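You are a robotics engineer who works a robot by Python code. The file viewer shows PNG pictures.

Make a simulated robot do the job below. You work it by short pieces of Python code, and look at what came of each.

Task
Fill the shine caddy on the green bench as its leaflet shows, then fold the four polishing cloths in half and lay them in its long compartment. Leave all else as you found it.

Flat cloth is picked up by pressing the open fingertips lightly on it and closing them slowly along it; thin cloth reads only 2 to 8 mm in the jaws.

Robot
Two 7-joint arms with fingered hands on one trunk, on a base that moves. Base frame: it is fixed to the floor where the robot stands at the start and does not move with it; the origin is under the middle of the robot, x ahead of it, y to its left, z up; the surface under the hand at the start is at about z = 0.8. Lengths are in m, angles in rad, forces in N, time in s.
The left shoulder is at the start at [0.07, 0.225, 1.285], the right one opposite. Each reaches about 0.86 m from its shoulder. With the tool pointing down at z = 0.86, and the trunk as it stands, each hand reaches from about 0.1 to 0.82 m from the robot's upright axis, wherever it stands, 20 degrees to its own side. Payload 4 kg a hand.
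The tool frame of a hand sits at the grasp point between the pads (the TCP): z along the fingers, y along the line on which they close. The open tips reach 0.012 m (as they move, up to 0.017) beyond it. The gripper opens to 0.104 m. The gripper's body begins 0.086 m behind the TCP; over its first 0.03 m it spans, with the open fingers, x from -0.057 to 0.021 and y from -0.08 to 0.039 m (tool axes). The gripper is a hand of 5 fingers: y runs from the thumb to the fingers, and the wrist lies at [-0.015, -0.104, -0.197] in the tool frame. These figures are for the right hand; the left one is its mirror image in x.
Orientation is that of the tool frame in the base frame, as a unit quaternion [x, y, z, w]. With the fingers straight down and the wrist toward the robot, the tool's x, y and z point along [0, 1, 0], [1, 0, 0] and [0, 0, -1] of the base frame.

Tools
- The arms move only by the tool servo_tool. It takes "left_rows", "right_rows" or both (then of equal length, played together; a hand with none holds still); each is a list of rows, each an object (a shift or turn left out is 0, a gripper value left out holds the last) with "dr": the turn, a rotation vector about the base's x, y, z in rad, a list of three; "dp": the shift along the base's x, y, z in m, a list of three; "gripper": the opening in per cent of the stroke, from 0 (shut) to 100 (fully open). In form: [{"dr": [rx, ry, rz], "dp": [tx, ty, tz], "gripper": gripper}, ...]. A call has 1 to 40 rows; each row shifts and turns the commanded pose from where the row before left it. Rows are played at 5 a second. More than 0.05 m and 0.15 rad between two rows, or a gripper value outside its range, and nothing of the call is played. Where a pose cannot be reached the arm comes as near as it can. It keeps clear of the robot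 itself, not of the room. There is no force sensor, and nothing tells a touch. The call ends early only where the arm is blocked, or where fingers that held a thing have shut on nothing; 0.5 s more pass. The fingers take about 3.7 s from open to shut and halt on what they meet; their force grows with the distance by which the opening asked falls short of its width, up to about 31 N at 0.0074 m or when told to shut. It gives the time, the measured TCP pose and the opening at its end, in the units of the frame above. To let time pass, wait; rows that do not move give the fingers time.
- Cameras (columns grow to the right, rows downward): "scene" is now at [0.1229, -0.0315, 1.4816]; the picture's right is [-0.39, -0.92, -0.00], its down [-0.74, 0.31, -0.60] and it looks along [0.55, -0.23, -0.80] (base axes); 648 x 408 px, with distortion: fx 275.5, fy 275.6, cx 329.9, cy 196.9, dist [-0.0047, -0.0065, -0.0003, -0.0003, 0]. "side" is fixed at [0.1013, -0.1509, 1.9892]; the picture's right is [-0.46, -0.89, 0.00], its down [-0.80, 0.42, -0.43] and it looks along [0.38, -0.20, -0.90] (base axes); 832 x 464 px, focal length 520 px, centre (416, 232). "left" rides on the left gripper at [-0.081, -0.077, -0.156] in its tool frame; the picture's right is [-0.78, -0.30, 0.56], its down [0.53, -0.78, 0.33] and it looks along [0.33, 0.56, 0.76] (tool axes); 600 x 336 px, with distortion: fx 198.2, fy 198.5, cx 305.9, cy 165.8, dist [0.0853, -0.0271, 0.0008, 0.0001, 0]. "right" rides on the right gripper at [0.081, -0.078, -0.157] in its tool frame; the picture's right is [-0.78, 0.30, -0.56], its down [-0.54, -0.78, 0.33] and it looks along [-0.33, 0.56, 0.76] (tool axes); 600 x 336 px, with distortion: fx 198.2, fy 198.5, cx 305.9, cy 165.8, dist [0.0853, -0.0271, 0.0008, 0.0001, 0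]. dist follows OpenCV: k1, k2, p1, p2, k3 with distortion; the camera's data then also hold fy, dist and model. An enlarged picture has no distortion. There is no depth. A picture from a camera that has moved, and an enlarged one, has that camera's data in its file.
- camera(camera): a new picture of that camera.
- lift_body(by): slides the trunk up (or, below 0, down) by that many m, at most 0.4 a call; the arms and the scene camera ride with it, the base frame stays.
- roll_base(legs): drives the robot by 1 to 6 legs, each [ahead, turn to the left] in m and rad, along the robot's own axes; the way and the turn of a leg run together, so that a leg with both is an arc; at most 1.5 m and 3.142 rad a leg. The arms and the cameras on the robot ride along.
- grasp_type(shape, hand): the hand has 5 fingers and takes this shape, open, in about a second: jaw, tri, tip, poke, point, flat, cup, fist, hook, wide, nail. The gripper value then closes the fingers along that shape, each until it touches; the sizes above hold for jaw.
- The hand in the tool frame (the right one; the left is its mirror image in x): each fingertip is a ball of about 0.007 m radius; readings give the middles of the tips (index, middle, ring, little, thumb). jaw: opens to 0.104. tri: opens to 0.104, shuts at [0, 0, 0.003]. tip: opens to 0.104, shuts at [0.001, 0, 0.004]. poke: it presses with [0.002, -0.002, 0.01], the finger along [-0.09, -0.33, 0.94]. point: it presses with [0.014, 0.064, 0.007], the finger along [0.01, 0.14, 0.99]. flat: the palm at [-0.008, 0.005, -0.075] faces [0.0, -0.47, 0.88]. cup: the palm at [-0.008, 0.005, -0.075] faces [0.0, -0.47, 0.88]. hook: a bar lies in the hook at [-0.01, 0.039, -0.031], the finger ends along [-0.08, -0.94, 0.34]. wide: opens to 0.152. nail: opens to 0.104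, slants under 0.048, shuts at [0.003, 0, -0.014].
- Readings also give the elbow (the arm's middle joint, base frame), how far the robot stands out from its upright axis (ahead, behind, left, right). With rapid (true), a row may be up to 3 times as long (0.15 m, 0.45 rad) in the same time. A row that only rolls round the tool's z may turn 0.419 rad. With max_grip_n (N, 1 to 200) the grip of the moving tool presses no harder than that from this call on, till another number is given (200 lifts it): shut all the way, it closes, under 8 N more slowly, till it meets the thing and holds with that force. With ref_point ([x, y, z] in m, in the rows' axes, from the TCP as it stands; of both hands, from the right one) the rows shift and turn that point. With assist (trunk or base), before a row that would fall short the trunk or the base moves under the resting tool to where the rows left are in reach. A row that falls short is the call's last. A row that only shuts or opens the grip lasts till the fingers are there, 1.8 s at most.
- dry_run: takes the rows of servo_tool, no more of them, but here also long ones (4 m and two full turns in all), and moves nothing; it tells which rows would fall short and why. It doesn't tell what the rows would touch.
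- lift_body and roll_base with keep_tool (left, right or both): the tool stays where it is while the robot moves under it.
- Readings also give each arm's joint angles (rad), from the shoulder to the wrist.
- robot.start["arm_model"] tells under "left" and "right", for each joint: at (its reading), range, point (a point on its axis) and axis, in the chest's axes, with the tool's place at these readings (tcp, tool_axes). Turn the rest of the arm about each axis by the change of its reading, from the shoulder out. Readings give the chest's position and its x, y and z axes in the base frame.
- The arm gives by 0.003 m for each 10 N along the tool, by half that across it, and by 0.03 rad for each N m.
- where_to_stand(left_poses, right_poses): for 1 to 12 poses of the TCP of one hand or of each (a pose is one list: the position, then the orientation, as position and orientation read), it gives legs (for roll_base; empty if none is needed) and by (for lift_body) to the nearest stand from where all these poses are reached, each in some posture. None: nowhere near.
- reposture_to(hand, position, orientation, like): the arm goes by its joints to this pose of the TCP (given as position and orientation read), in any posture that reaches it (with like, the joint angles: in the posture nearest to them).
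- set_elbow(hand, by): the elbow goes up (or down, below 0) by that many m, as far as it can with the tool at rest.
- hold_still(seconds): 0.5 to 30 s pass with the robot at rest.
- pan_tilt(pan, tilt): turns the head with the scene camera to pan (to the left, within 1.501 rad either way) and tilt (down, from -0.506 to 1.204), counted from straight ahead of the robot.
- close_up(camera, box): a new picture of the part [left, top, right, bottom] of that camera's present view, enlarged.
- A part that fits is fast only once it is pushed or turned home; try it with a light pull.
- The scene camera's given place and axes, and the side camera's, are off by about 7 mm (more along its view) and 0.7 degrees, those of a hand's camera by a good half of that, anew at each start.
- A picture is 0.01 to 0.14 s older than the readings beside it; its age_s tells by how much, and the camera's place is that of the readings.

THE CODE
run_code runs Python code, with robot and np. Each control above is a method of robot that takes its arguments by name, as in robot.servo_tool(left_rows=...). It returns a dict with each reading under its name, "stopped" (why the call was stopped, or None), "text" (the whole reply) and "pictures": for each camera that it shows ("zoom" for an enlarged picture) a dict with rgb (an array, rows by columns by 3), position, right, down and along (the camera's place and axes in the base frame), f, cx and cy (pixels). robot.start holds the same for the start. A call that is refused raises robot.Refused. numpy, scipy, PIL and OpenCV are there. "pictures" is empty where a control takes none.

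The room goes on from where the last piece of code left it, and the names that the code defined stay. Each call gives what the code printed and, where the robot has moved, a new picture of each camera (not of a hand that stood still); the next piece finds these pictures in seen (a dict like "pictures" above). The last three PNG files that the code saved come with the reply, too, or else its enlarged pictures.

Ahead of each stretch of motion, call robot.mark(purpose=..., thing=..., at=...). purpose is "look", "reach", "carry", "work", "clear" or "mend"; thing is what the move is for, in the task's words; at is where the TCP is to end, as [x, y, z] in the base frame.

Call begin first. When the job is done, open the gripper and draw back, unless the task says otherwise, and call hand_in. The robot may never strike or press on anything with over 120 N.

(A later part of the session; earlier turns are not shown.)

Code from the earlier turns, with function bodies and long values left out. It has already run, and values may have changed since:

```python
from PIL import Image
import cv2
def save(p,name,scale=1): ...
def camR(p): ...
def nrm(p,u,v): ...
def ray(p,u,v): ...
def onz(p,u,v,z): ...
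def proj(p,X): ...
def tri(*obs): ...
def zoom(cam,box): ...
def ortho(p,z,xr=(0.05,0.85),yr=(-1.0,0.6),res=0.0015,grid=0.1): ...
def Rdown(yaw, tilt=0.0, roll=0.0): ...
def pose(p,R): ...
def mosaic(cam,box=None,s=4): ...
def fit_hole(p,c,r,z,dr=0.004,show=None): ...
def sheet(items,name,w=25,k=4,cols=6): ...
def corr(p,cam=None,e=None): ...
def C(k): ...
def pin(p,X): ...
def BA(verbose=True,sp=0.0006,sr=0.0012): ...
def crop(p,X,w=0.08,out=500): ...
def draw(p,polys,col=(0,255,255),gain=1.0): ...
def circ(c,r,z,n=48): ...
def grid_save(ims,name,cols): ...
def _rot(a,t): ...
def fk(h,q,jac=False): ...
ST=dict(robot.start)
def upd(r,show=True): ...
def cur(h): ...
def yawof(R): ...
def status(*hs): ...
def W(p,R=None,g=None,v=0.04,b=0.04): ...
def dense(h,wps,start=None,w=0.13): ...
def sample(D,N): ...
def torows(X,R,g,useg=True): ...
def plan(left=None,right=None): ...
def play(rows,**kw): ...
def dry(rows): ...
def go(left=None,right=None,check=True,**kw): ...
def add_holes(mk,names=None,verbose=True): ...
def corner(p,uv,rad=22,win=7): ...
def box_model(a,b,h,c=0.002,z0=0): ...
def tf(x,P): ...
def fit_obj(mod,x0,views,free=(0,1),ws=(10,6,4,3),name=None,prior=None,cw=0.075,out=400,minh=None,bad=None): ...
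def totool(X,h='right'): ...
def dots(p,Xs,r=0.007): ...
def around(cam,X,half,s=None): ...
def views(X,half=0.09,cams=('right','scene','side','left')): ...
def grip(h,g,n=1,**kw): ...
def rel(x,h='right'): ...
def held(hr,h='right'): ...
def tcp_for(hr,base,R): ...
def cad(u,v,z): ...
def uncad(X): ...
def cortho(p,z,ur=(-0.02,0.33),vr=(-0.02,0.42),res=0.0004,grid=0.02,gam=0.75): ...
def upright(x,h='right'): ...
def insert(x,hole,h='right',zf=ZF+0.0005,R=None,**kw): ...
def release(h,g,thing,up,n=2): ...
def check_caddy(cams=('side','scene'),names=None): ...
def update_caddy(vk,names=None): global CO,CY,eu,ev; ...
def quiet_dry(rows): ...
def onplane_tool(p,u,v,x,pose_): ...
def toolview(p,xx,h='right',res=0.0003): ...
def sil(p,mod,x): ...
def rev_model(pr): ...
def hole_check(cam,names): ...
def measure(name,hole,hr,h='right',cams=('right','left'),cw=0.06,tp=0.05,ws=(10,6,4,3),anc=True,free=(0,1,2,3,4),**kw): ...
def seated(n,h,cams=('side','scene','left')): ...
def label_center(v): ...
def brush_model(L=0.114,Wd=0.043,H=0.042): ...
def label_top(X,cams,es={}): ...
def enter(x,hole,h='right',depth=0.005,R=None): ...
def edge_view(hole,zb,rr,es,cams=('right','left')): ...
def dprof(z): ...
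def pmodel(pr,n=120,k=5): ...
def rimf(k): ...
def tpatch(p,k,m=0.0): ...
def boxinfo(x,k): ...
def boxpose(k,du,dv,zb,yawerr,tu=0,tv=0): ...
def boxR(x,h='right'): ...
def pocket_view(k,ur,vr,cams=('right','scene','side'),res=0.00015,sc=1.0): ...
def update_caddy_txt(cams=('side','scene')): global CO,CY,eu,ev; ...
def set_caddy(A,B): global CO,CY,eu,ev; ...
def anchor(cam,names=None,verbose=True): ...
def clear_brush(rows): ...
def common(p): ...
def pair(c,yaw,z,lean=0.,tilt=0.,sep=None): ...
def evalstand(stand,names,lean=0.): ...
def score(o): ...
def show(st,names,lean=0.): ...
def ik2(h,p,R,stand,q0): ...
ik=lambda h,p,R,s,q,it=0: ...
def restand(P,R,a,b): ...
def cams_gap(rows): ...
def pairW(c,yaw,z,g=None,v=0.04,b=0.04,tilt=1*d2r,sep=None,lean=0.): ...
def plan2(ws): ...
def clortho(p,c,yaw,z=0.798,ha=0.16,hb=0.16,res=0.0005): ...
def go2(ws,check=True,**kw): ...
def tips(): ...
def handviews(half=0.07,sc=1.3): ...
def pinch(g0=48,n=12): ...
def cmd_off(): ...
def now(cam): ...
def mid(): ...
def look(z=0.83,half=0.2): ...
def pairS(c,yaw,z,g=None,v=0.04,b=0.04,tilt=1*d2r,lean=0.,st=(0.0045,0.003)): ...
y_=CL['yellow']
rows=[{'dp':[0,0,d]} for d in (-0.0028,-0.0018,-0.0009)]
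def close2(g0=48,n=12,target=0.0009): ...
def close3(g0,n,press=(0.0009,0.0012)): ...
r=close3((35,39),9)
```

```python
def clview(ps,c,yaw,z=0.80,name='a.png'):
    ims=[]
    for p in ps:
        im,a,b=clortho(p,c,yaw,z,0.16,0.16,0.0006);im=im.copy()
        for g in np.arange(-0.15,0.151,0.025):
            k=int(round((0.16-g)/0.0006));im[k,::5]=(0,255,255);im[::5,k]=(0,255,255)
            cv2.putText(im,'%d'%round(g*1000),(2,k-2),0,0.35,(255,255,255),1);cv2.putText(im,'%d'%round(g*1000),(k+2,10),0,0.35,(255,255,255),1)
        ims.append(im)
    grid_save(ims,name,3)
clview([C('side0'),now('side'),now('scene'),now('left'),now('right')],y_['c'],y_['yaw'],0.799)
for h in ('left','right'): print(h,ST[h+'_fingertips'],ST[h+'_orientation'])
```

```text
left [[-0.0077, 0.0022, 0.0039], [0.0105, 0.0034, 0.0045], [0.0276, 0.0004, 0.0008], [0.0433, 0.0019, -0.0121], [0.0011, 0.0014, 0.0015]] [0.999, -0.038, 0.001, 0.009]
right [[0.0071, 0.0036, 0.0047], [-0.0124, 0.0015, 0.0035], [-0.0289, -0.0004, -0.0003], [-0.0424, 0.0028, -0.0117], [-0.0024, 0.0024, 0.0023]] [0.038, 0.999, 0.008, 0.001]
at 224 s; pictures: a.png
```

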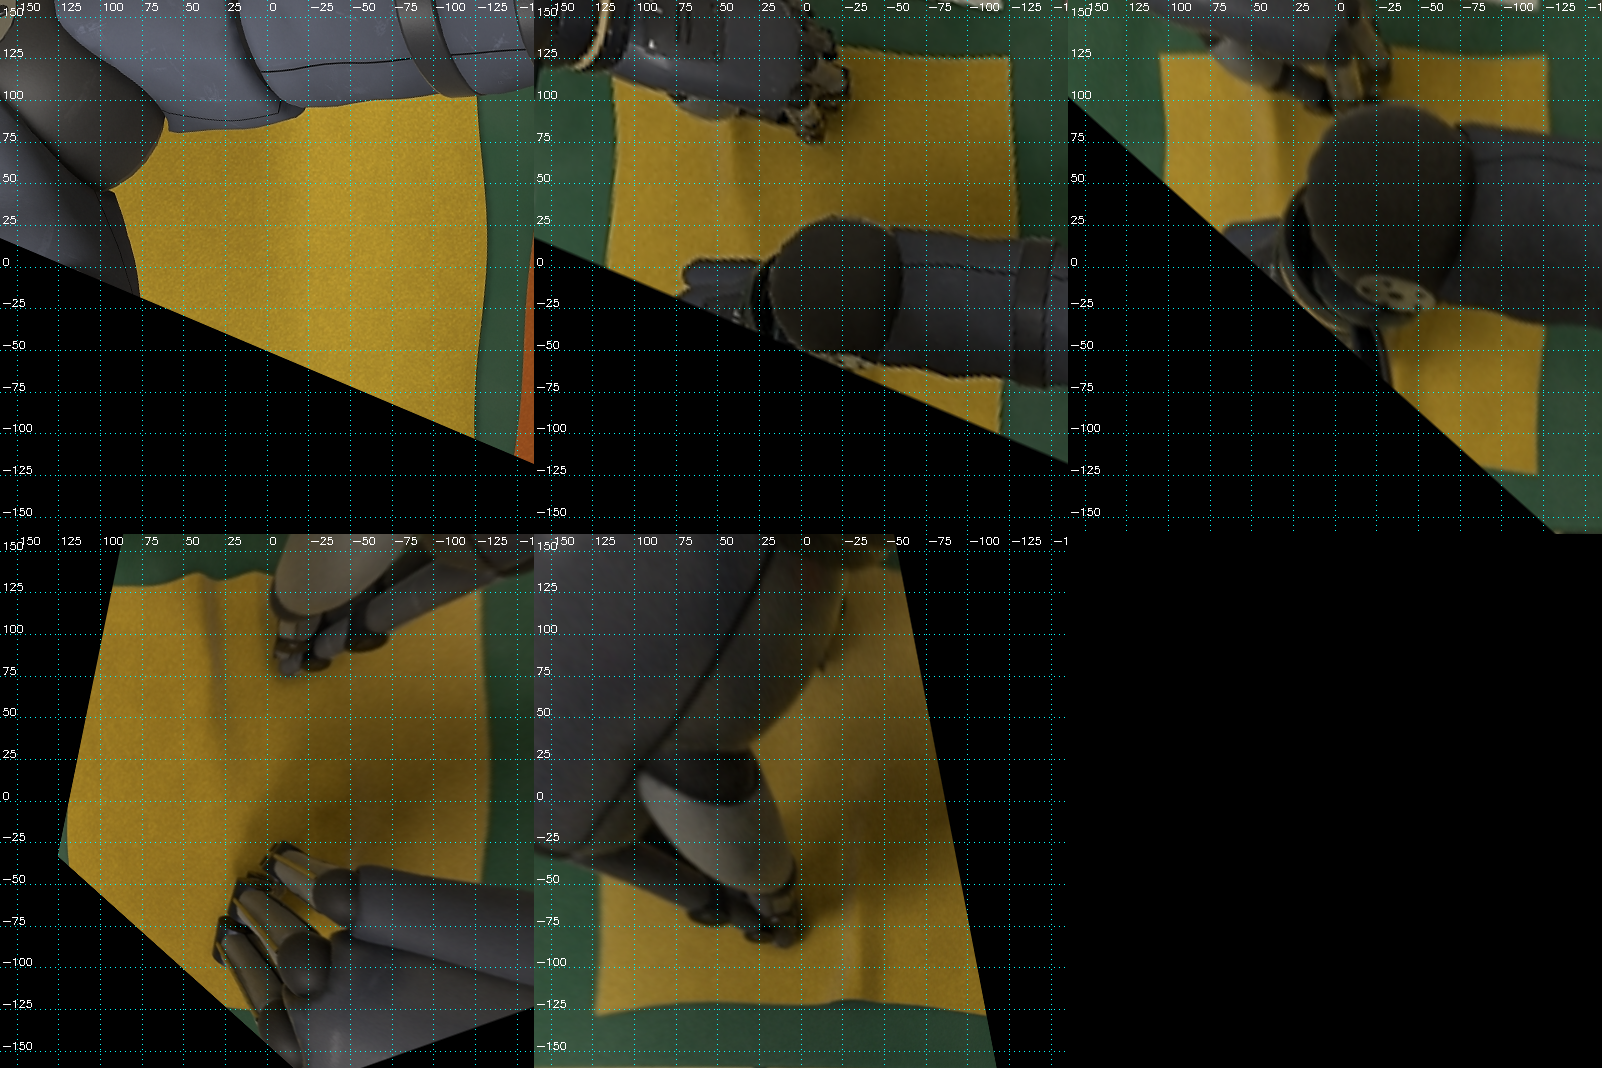

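```python
robot.mark(purpose='mend',thing='yellow polishing cloth',at=list(np.round(cur('right')[0],3)))
off=cmd_off();zc={h:cur(h)[0][2]+off[h][2] for h in ('left','right')};print(zc)
rows={}
for h in ('left','right'):
    up=0.8165-zc[h]
    rows[h+'_rows']=[{'dp':[0,0,up*0.7],'gripper':48},{'dp':[0,0,up*0.3],'gripper':48},{'gripper':48}]+[{'dp':[0,0,d]} for d in (-0.003,-0.0027,-0.0015)]
r=play(rows);tips();print(cmd_off())
for h in ('left','right'): print(h,ST[h+'_fingertips'],ST[h+'_orientation'])
handviews(0.08)
```

```text
{'left': np.float64(0.8110465833139076), 'right': np.float64(0.8120462518634131)}
left [0.4917 0.2763 0.8124] w 0.0499 tip bottoms [0.8019 0.8024 0.8058 0.8179 0.8018] y [ 0.0318  0.0317  0.0317  0.035  -0.0328]
right [0.3332 0.2978 0.8128] w 0.0497 tip bottoms [0.8031 0.8016 0.8066 0.8184 0.8024] y [ 0.0324  0.0319  0.0326  0.0356 -0.0321]
chest [0.0594, 0.1521, 1.1983] t 225.2
{'left': array([-0.0003,  0.0001, -0.003 ]), 'right': array([ 0.0002, -0.0009, -0.0034])}
left [[-0.0061, 0.0318, 0.0039], [0.0115, 0.0317, 0.0034], [0.0277, 0.0317, 0.0], [0.0431, 0.035, -0.012], [0.0001, -0.0328, 0.0032]] [0.999, -0.037, 0.001, 0.006]
right [[0.0063, 0.0324, 0.0031], [-0.0114, 0.0319, 0.0047], [-0.0285, 0.0326, -0.0002], [-0.043, 0.0356, -0.0119], [-0.0003, -0.0321, 0.0029]] [0.037, 0.999, 0.007, 0.003]
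at 225 s; pictures: scene, right, left, side, a.png
```

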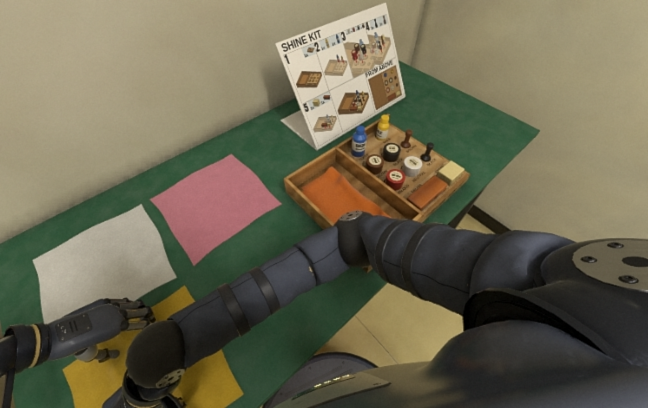

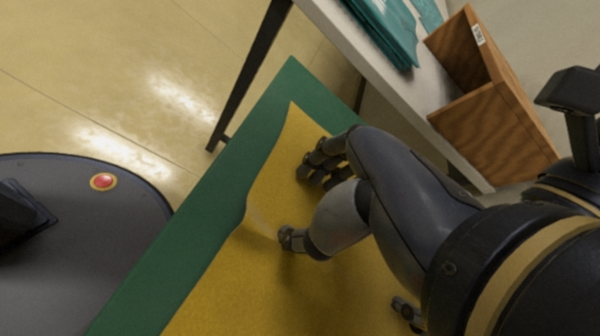

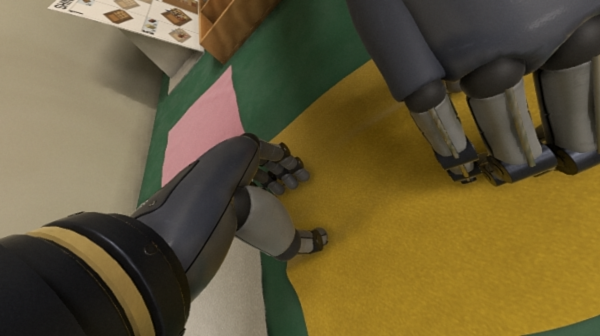

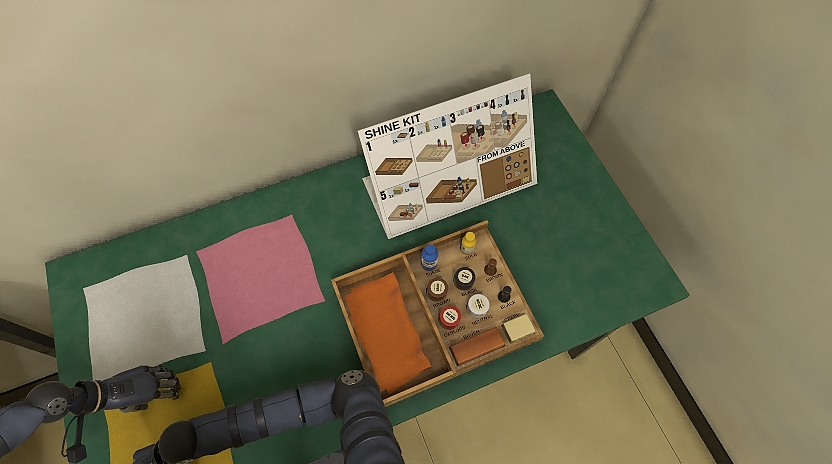

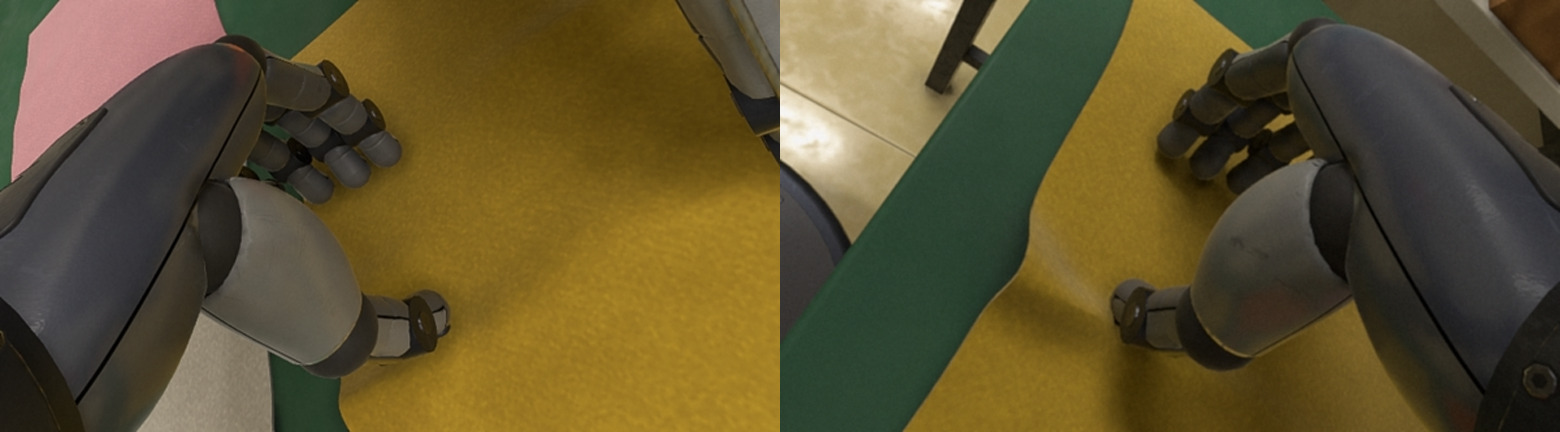

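```python
rows=[{'dp':[0,0,0.00012],'gripper':24} for _ in range(5)]
r=play({'left_rows':rows,'right_rows':rows});tips();print(cmd_off())
for h in ('left','right'): print(h,ST[h+'_fingertips'],ST[h+'_orientation'])
handviews(0.08)
```

```text
left [0.4919 0.2755 0.8114] w 0.0113 tip bottoms [0.8021 0.8014 0.8049 0.8168 0.8025] y [ 0.0105  0.0115  0.0069  0.0094 -0.01  ]
right [0.334  0.2986 0.812 ] w 0.0082 tip bottoms [0.8019 0.8023 0.8048 0.8167 0.8038] y [ 0.0086  0.0102  0.0064  0.008  -0.0067]
chest [0.0601, 0.1524, 1.1981] t 227.3
{'left': array([-0.0002,  0.0016, -0.0017]), 'right': array([-0.0004, -0.0015, -0.0019])}
left [[-0.0055, 0.0105, 0.0025], [0.0113, 0.0115, 0.0032], [0.0275, 0.0069, -0.0003], [0.0431, 0.0094, -0.0122], [-0.0015, -0.01, 0.0017]] [0.999, -0.037, 0.0, 0.01]
right [[0.006, 0.0086, 0.0032], [-0.0114, 0.0102, 0.003], [-0.0279, 0.0064, 0.0005], [-0.0424, 0.008, -0.0113], [0.0005, -0.0067, 0.0011]] [0.038, 0.999, 0.01, 0.003]
at 227 s; pictures: scene, right, left, side, a.png
```

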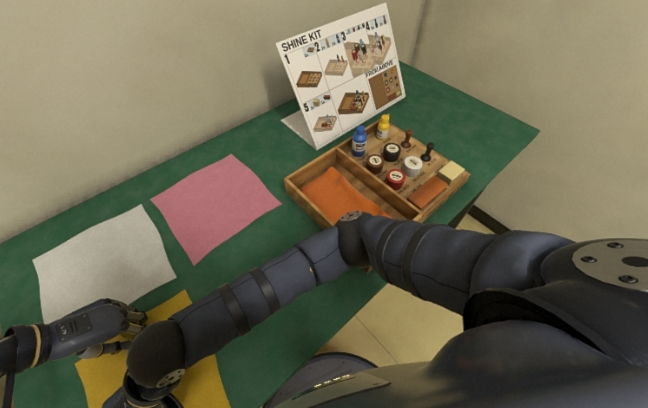

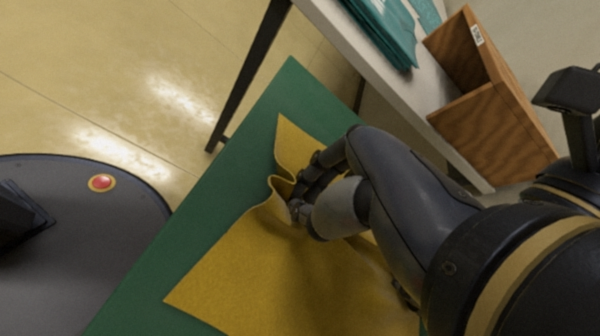

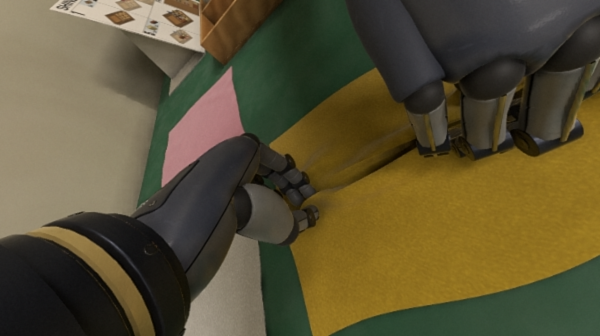

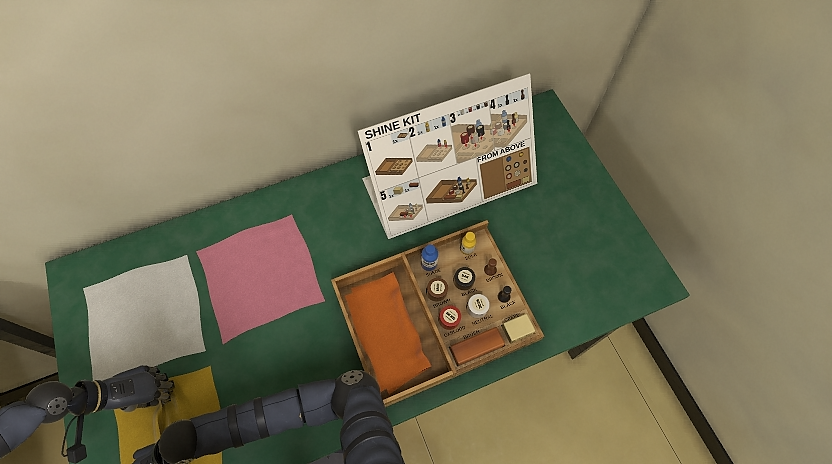

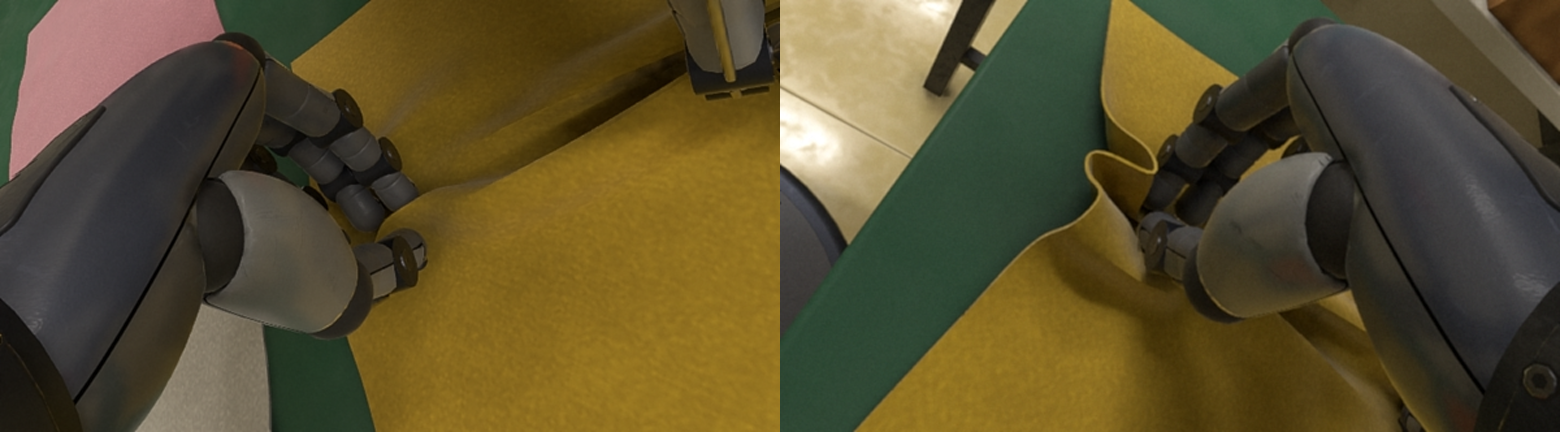

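```python
ims=[]
for h in ('left','right'):
    z_=around(h,cur(h)[0],0.04);im=(255*(z_['rgb']/255.)**0.7).astype(np.uint8);ims.append(cv2.resize(im,(900,504),interpolation=cv2.INTER_CUBIC))
grid_save(ims,'a.png',2)
clview([now('side'),now('scene'),now('left'),now('right')],y_['c'],y_['yaw'],0.799,'b.png')
z_=around('side',cur('left')[0],0.1);save(z_,'c.png',1.5)
```

```text
at 227 s; pictures: a.png, b.png, c.png
```

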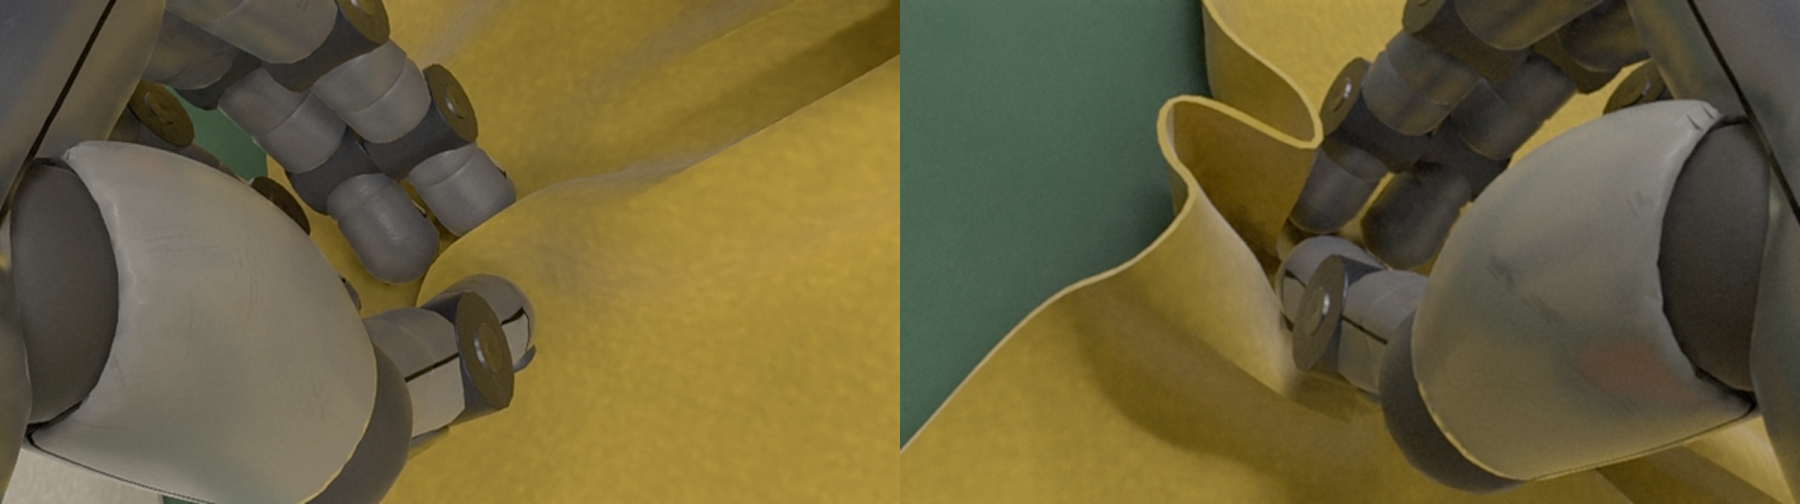

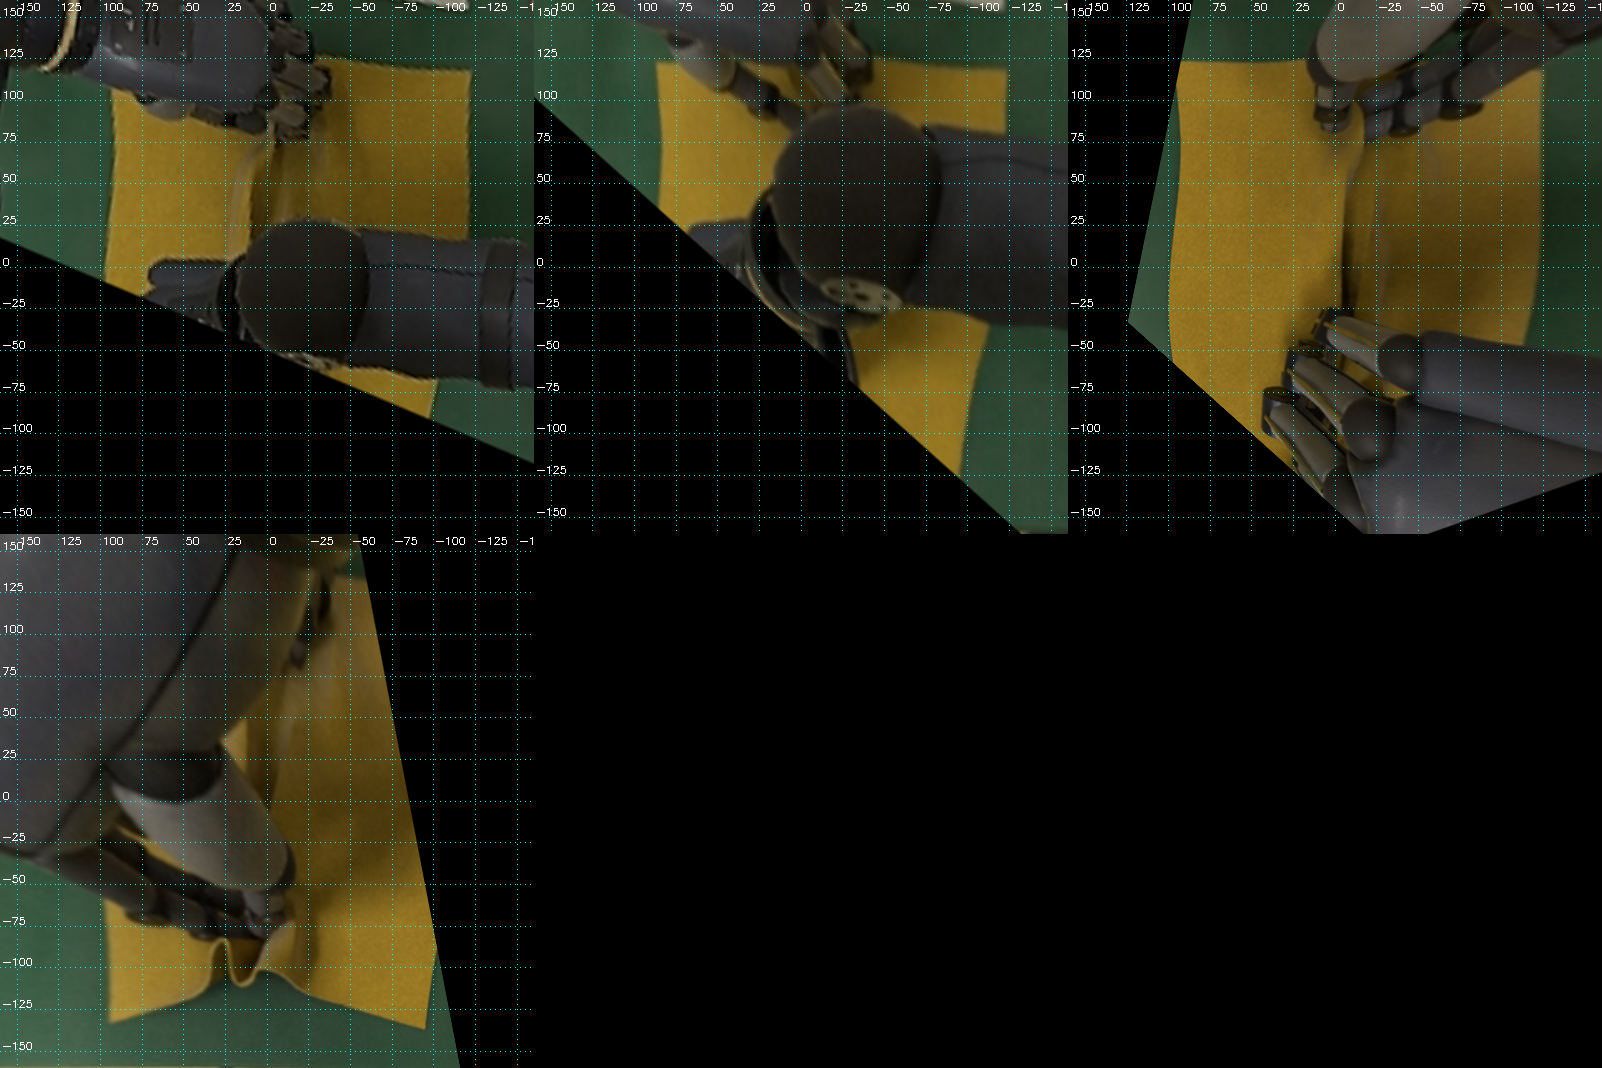

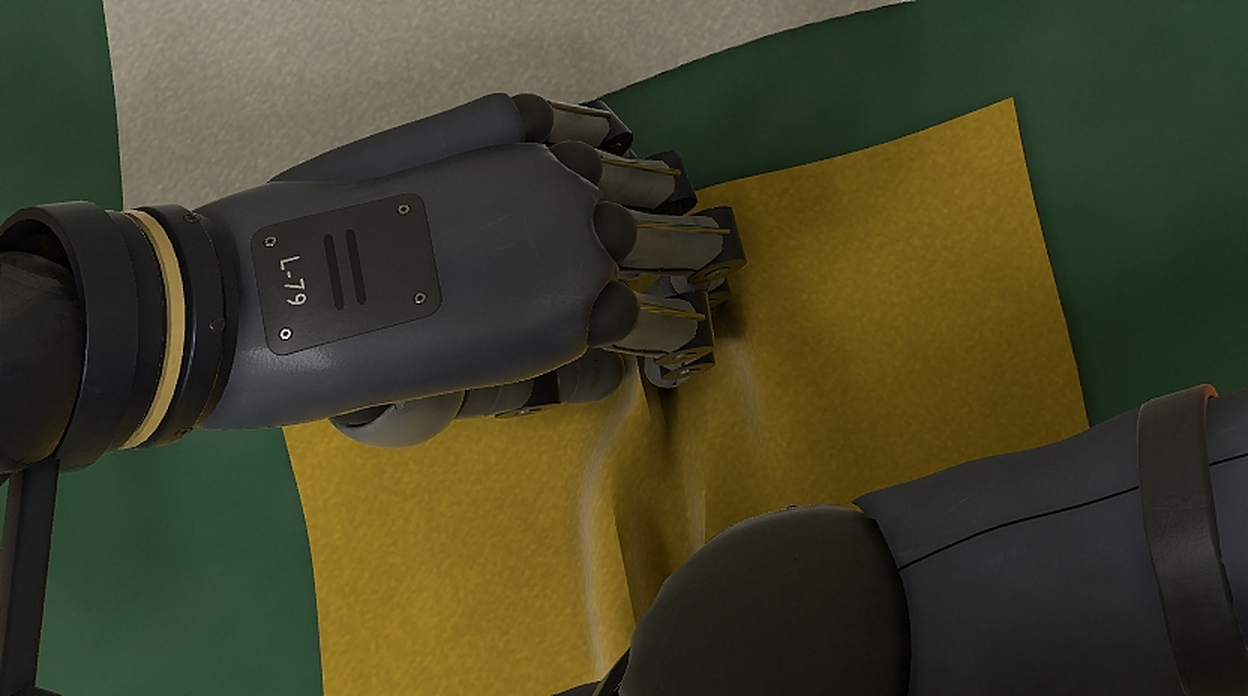

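```python
rows=[{'dp':[0,0,0.00015],'gripper':0} for _ in range(3)]+[{'gripper':0}]
r=play({'left_rows':rows,'right_rows':rows});tips();print(cmd_off())
if not r['stopped']:
    rows=[{'dp':[0,0,d]} for d in (0.006,0.011,0.014,0.01)]
    r=play({'left_rows':rows,'right_rows':rows});tips()
handviews(0.12)
clview([now('side'),now('scene'),now('left'),now('right')],y_['c'],y_['yaw'],0.799,'b.png')
```

```text
left [0.492  0.2762 0.8121] w 0.0012 tip bottoms [0.8012 0.803  0.805  0.8172 0.8044] y [ 0.0078  0.0046  0.0033  0.0053 -0.0029]
right [0.3331 0.2983 0.812 ] w 0.0026 tip bottoms [0.8023 0.8026 0.8055 0.8167 0.8069] y [0.0074 0.0073 0.0033 0.0042 0.0024]
chest [0.06, 0.1523, 1.1981] t 228.8
{'left': array([-0.0005,  0.0013, -0.0016]), 'right': array([ 0.0006, -0.0014, -0.0024])}
left [0.4914 0.2764 0.8519] w 0.0 tip bottoms [0.8415 0.8422 0.8447 0.857  0.8441] y [ 0.0068  0.0038 -0.0004  0.0023 -0.0022]
right [0.3332 0.2975 0.8513] w 0.0 tip bottoms [0.8402 0.8406 0.8444 0.8561 0.8468] y [0.006  0.0038 0.0015 0.0027 0.0043]
chest [0.0605, 0.1525, 1.198] t 230.2
at 230 s; pictures: scene, right, left, side, a.png, b.png
```

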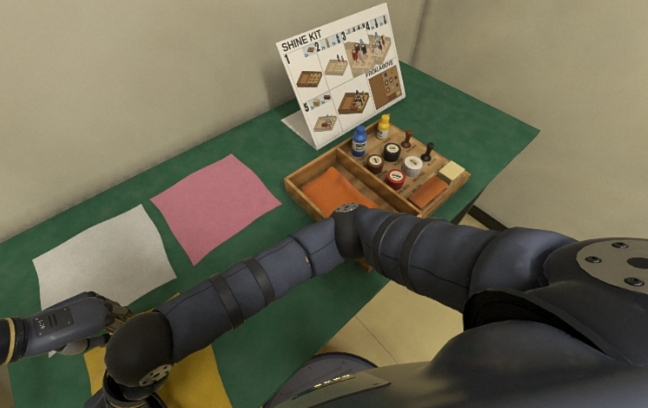

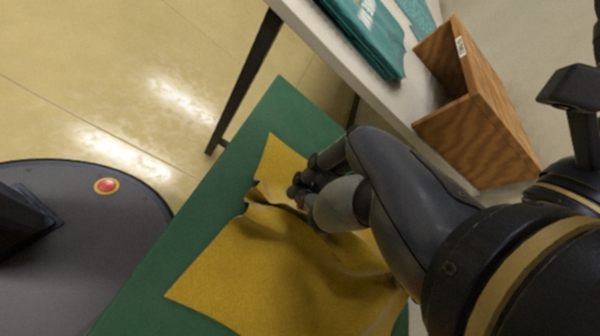

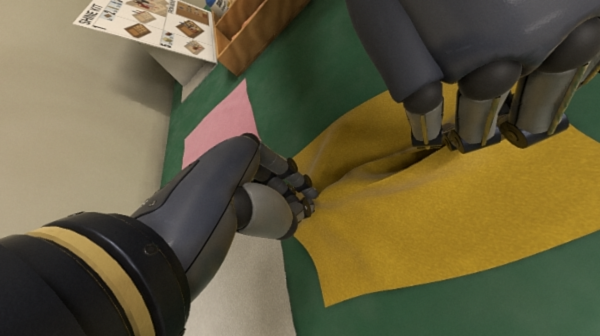

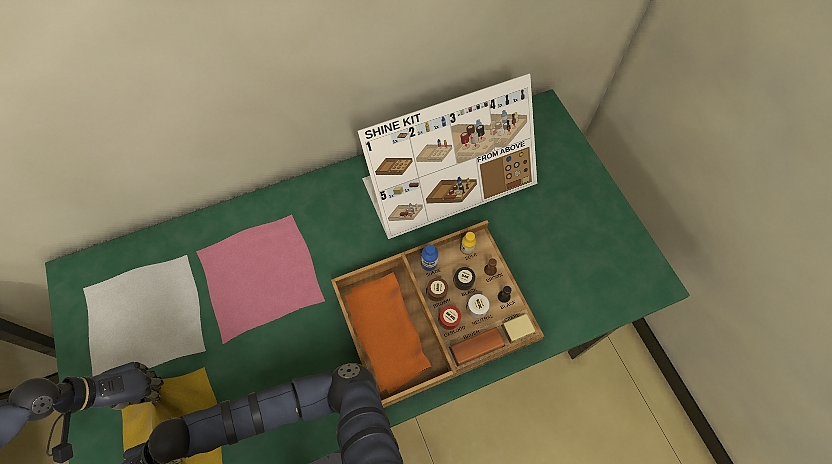

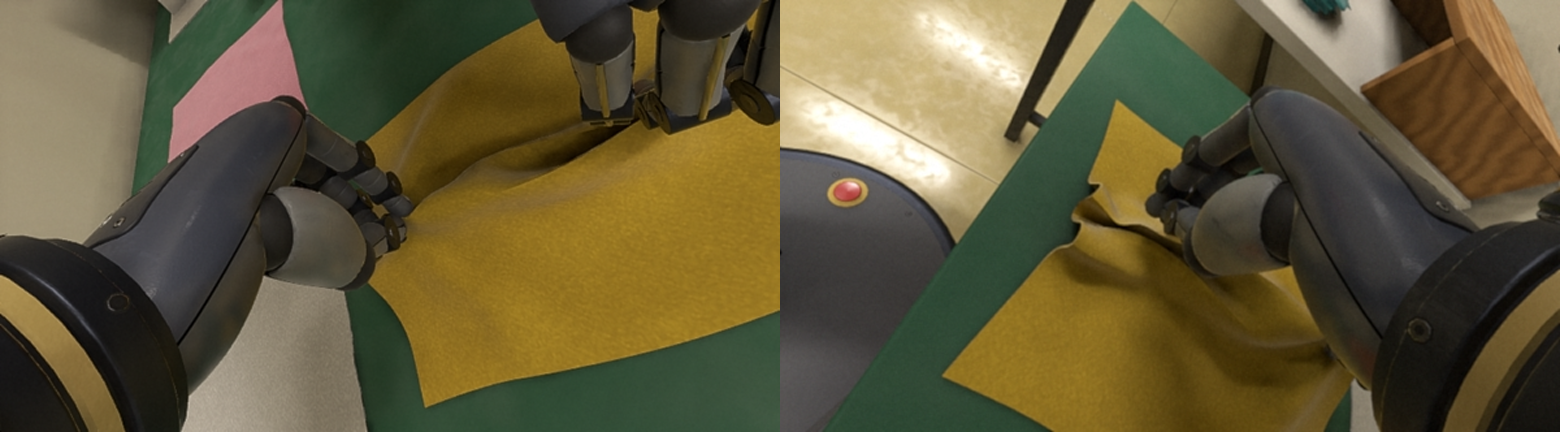

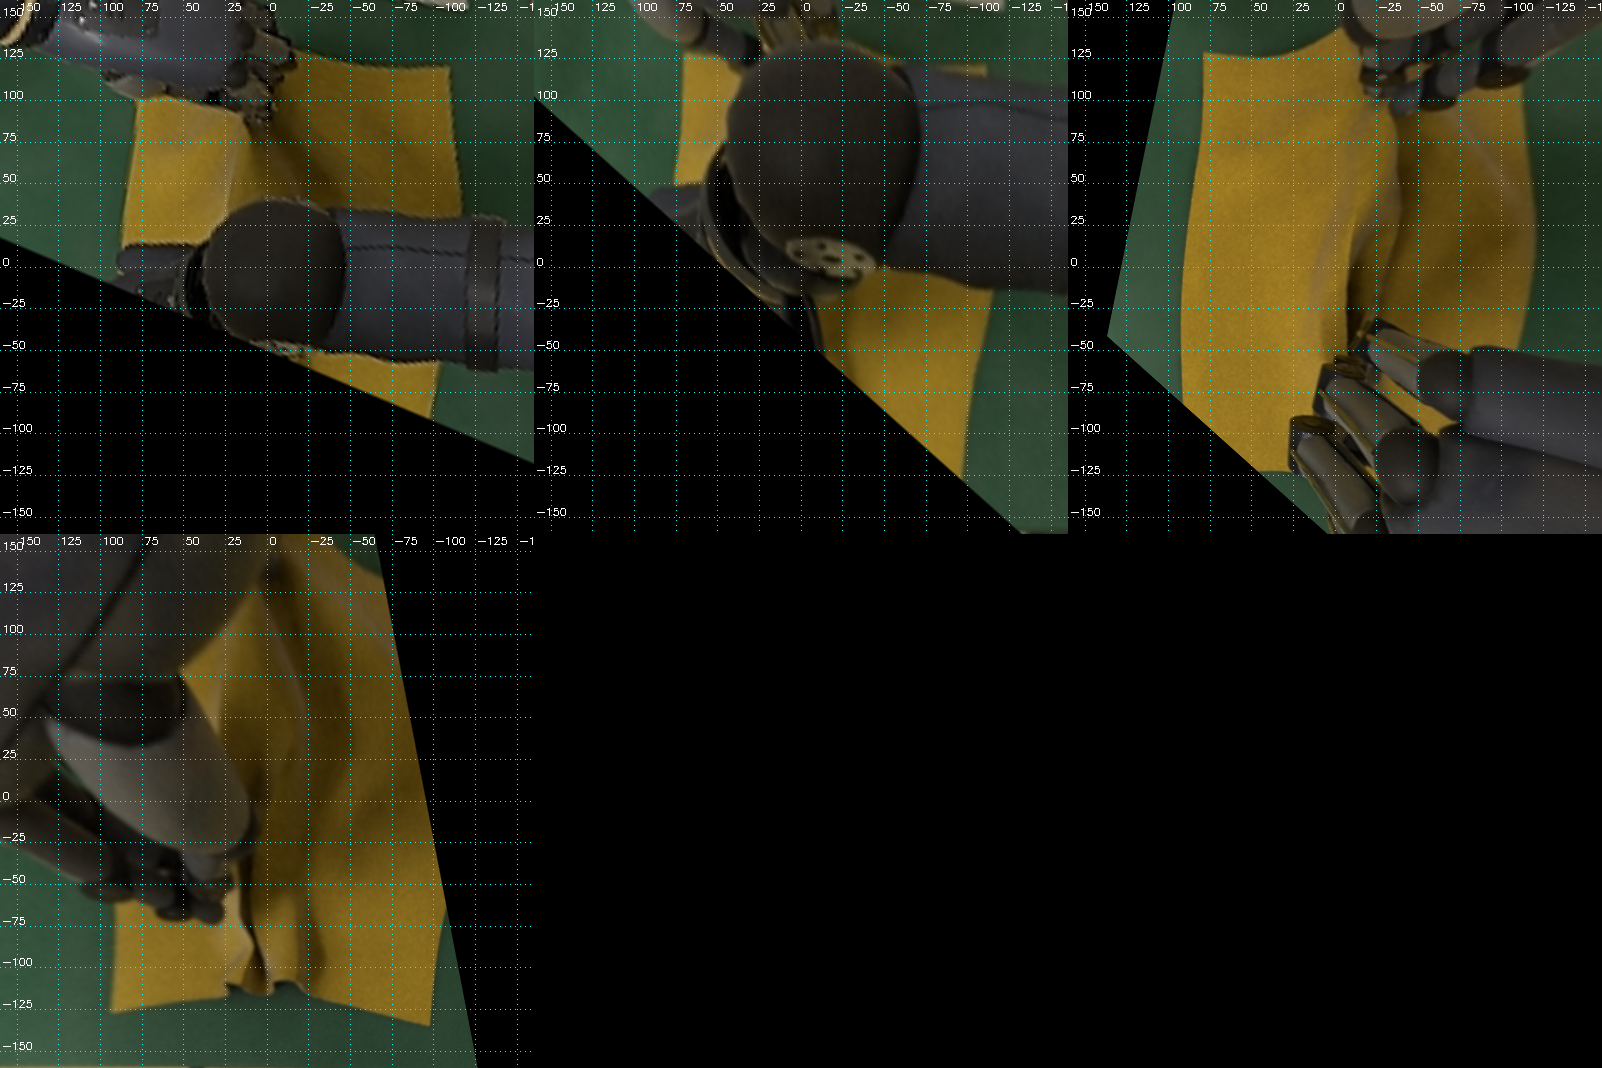

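```python
ey=np.r_[np.cos(y_['yaw']),np.sin(y_['yaw']),0];ny=np.r_[-ey[1],ey[0],0]
def ab(a,b,z,cl=y_): 
    e=np.r_[np.cos(cl['yaw']),np.sin(cl['yaw']),0];n=np.r_[-e[1],e[0],0];return np.r_[cl['c'],z]+a*e+b*n
def unab(X,cl=y_):
    e=np.r_[np.cos(cl['yaw']),np.sin(cl['yaw'])];n=np.r_[-e[1],e[0]];d=np.array(X[:2])-cl['c'];return np.array([d@e,d@n,X[2]])
zr=around('right',ab(-0.08,0,0.81),0.06);zl=around('left',ab(-0.0,0,0.81),0.08)
def bright(z_,k=2,gam=0.7):
    im=(255*(z_['rgb']/255.)**gam).astype(np.uint8);return cv2.resize(im,None,fx=k,fy=k,interpolation=cv2.INTER_CUBIC)
Image.fromarray(bright(zr)).save('a.png');Image.fromarray(bright(zl)).save('b.png')
print(unab(cur('left')[0]),unab(cur('right')[0]),unab(zr['position']),unab(zl['position']))
```

```text
[ 0.0831 -0.0068  0.8519] [-0.0763  0.0026  0.8513] [-0.1573 -0.0773  1.0068] [0.0023 0.0729 1.0062]
at 230 s; pictures: a.png, b.png
```

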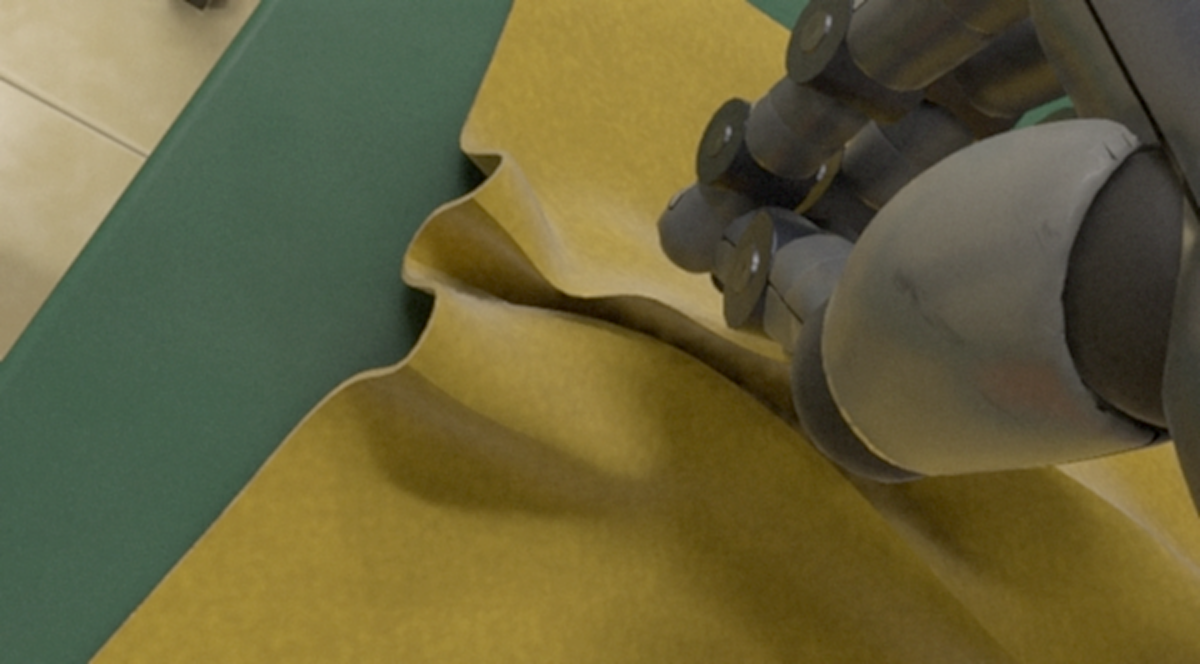

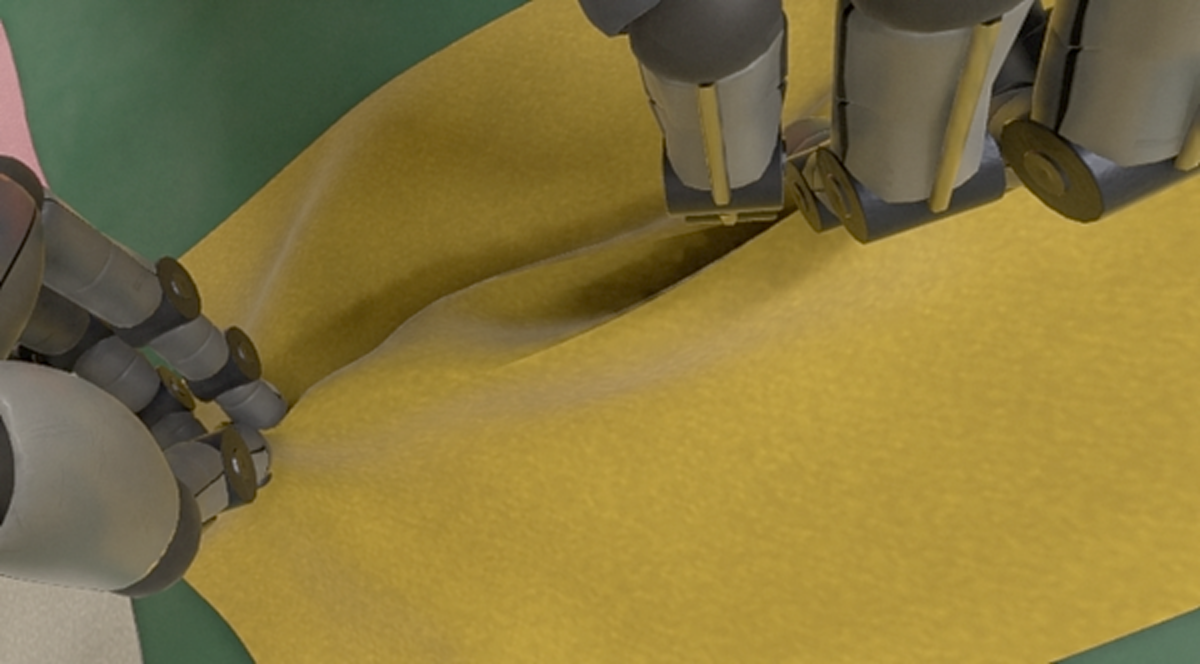

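```python
robot.mark(purpose='mend',thing='yellow polishing cloth',at=list(np.round(ab(-0.076,0.001,0.812),3)))
p,R=cur('right');off=cmd_off()['right'];print(off)
tgt=ab(-0.076,0.001,0.0)
d=tgt-p;d[2]=0
rows=[{'dp':list(d/2+[0,0,-0.002]),'gripper':54},{'dp':list(d/2+[0,0,-0.002]),'gripper':54}]+[{'dp':[0,0,-0.002],'gripper':54} for _ in range(5)]+[{'gripper':54}]
rem=(p[2]+off[2]-0.014)-0.8098
rows+=[{'dp':[0,0,-rem*k]} for k in (0.35,0.33,0.2,0.12)]
r=play({'right_rows':rows});tips();print(cmd_off())
zr=around('right',cur('right')[0],0.06);Image.fromarray(bright(zr)).save('a.png')
zl=around('left',ab(-0.0,0,0.81),0.08);Image.fromarray(bright(zl)).save('b.png')
```

```text
[ 0.0007  0.0004 -0.0002]
left [0.4915 0.2765 0.8515] w 0.0 tip bottoms [0.8411 0.8417 0.8443 0.8565 0.8437] y [ 0.0068  0.0038 -0.0004  0.0023 -0.0022]
right [0.3336 0.2963 0.8126] w 0.0559 tip bottoms [0.8016 0.8028 0.8061 0.8179 0.8021] y [ 0.0353  0.0352  0.0352  0.0372 -0.0376]
chest [0.0602, 0.1523, 1.1981] t 233.1
{'left': array([-0.0001,  0.0003,  0.0001]), 'right': array([-0.0001, -0.0006, -0.0029])}
at 233 s; pictures: scene, right, side, a.png, b.png
```

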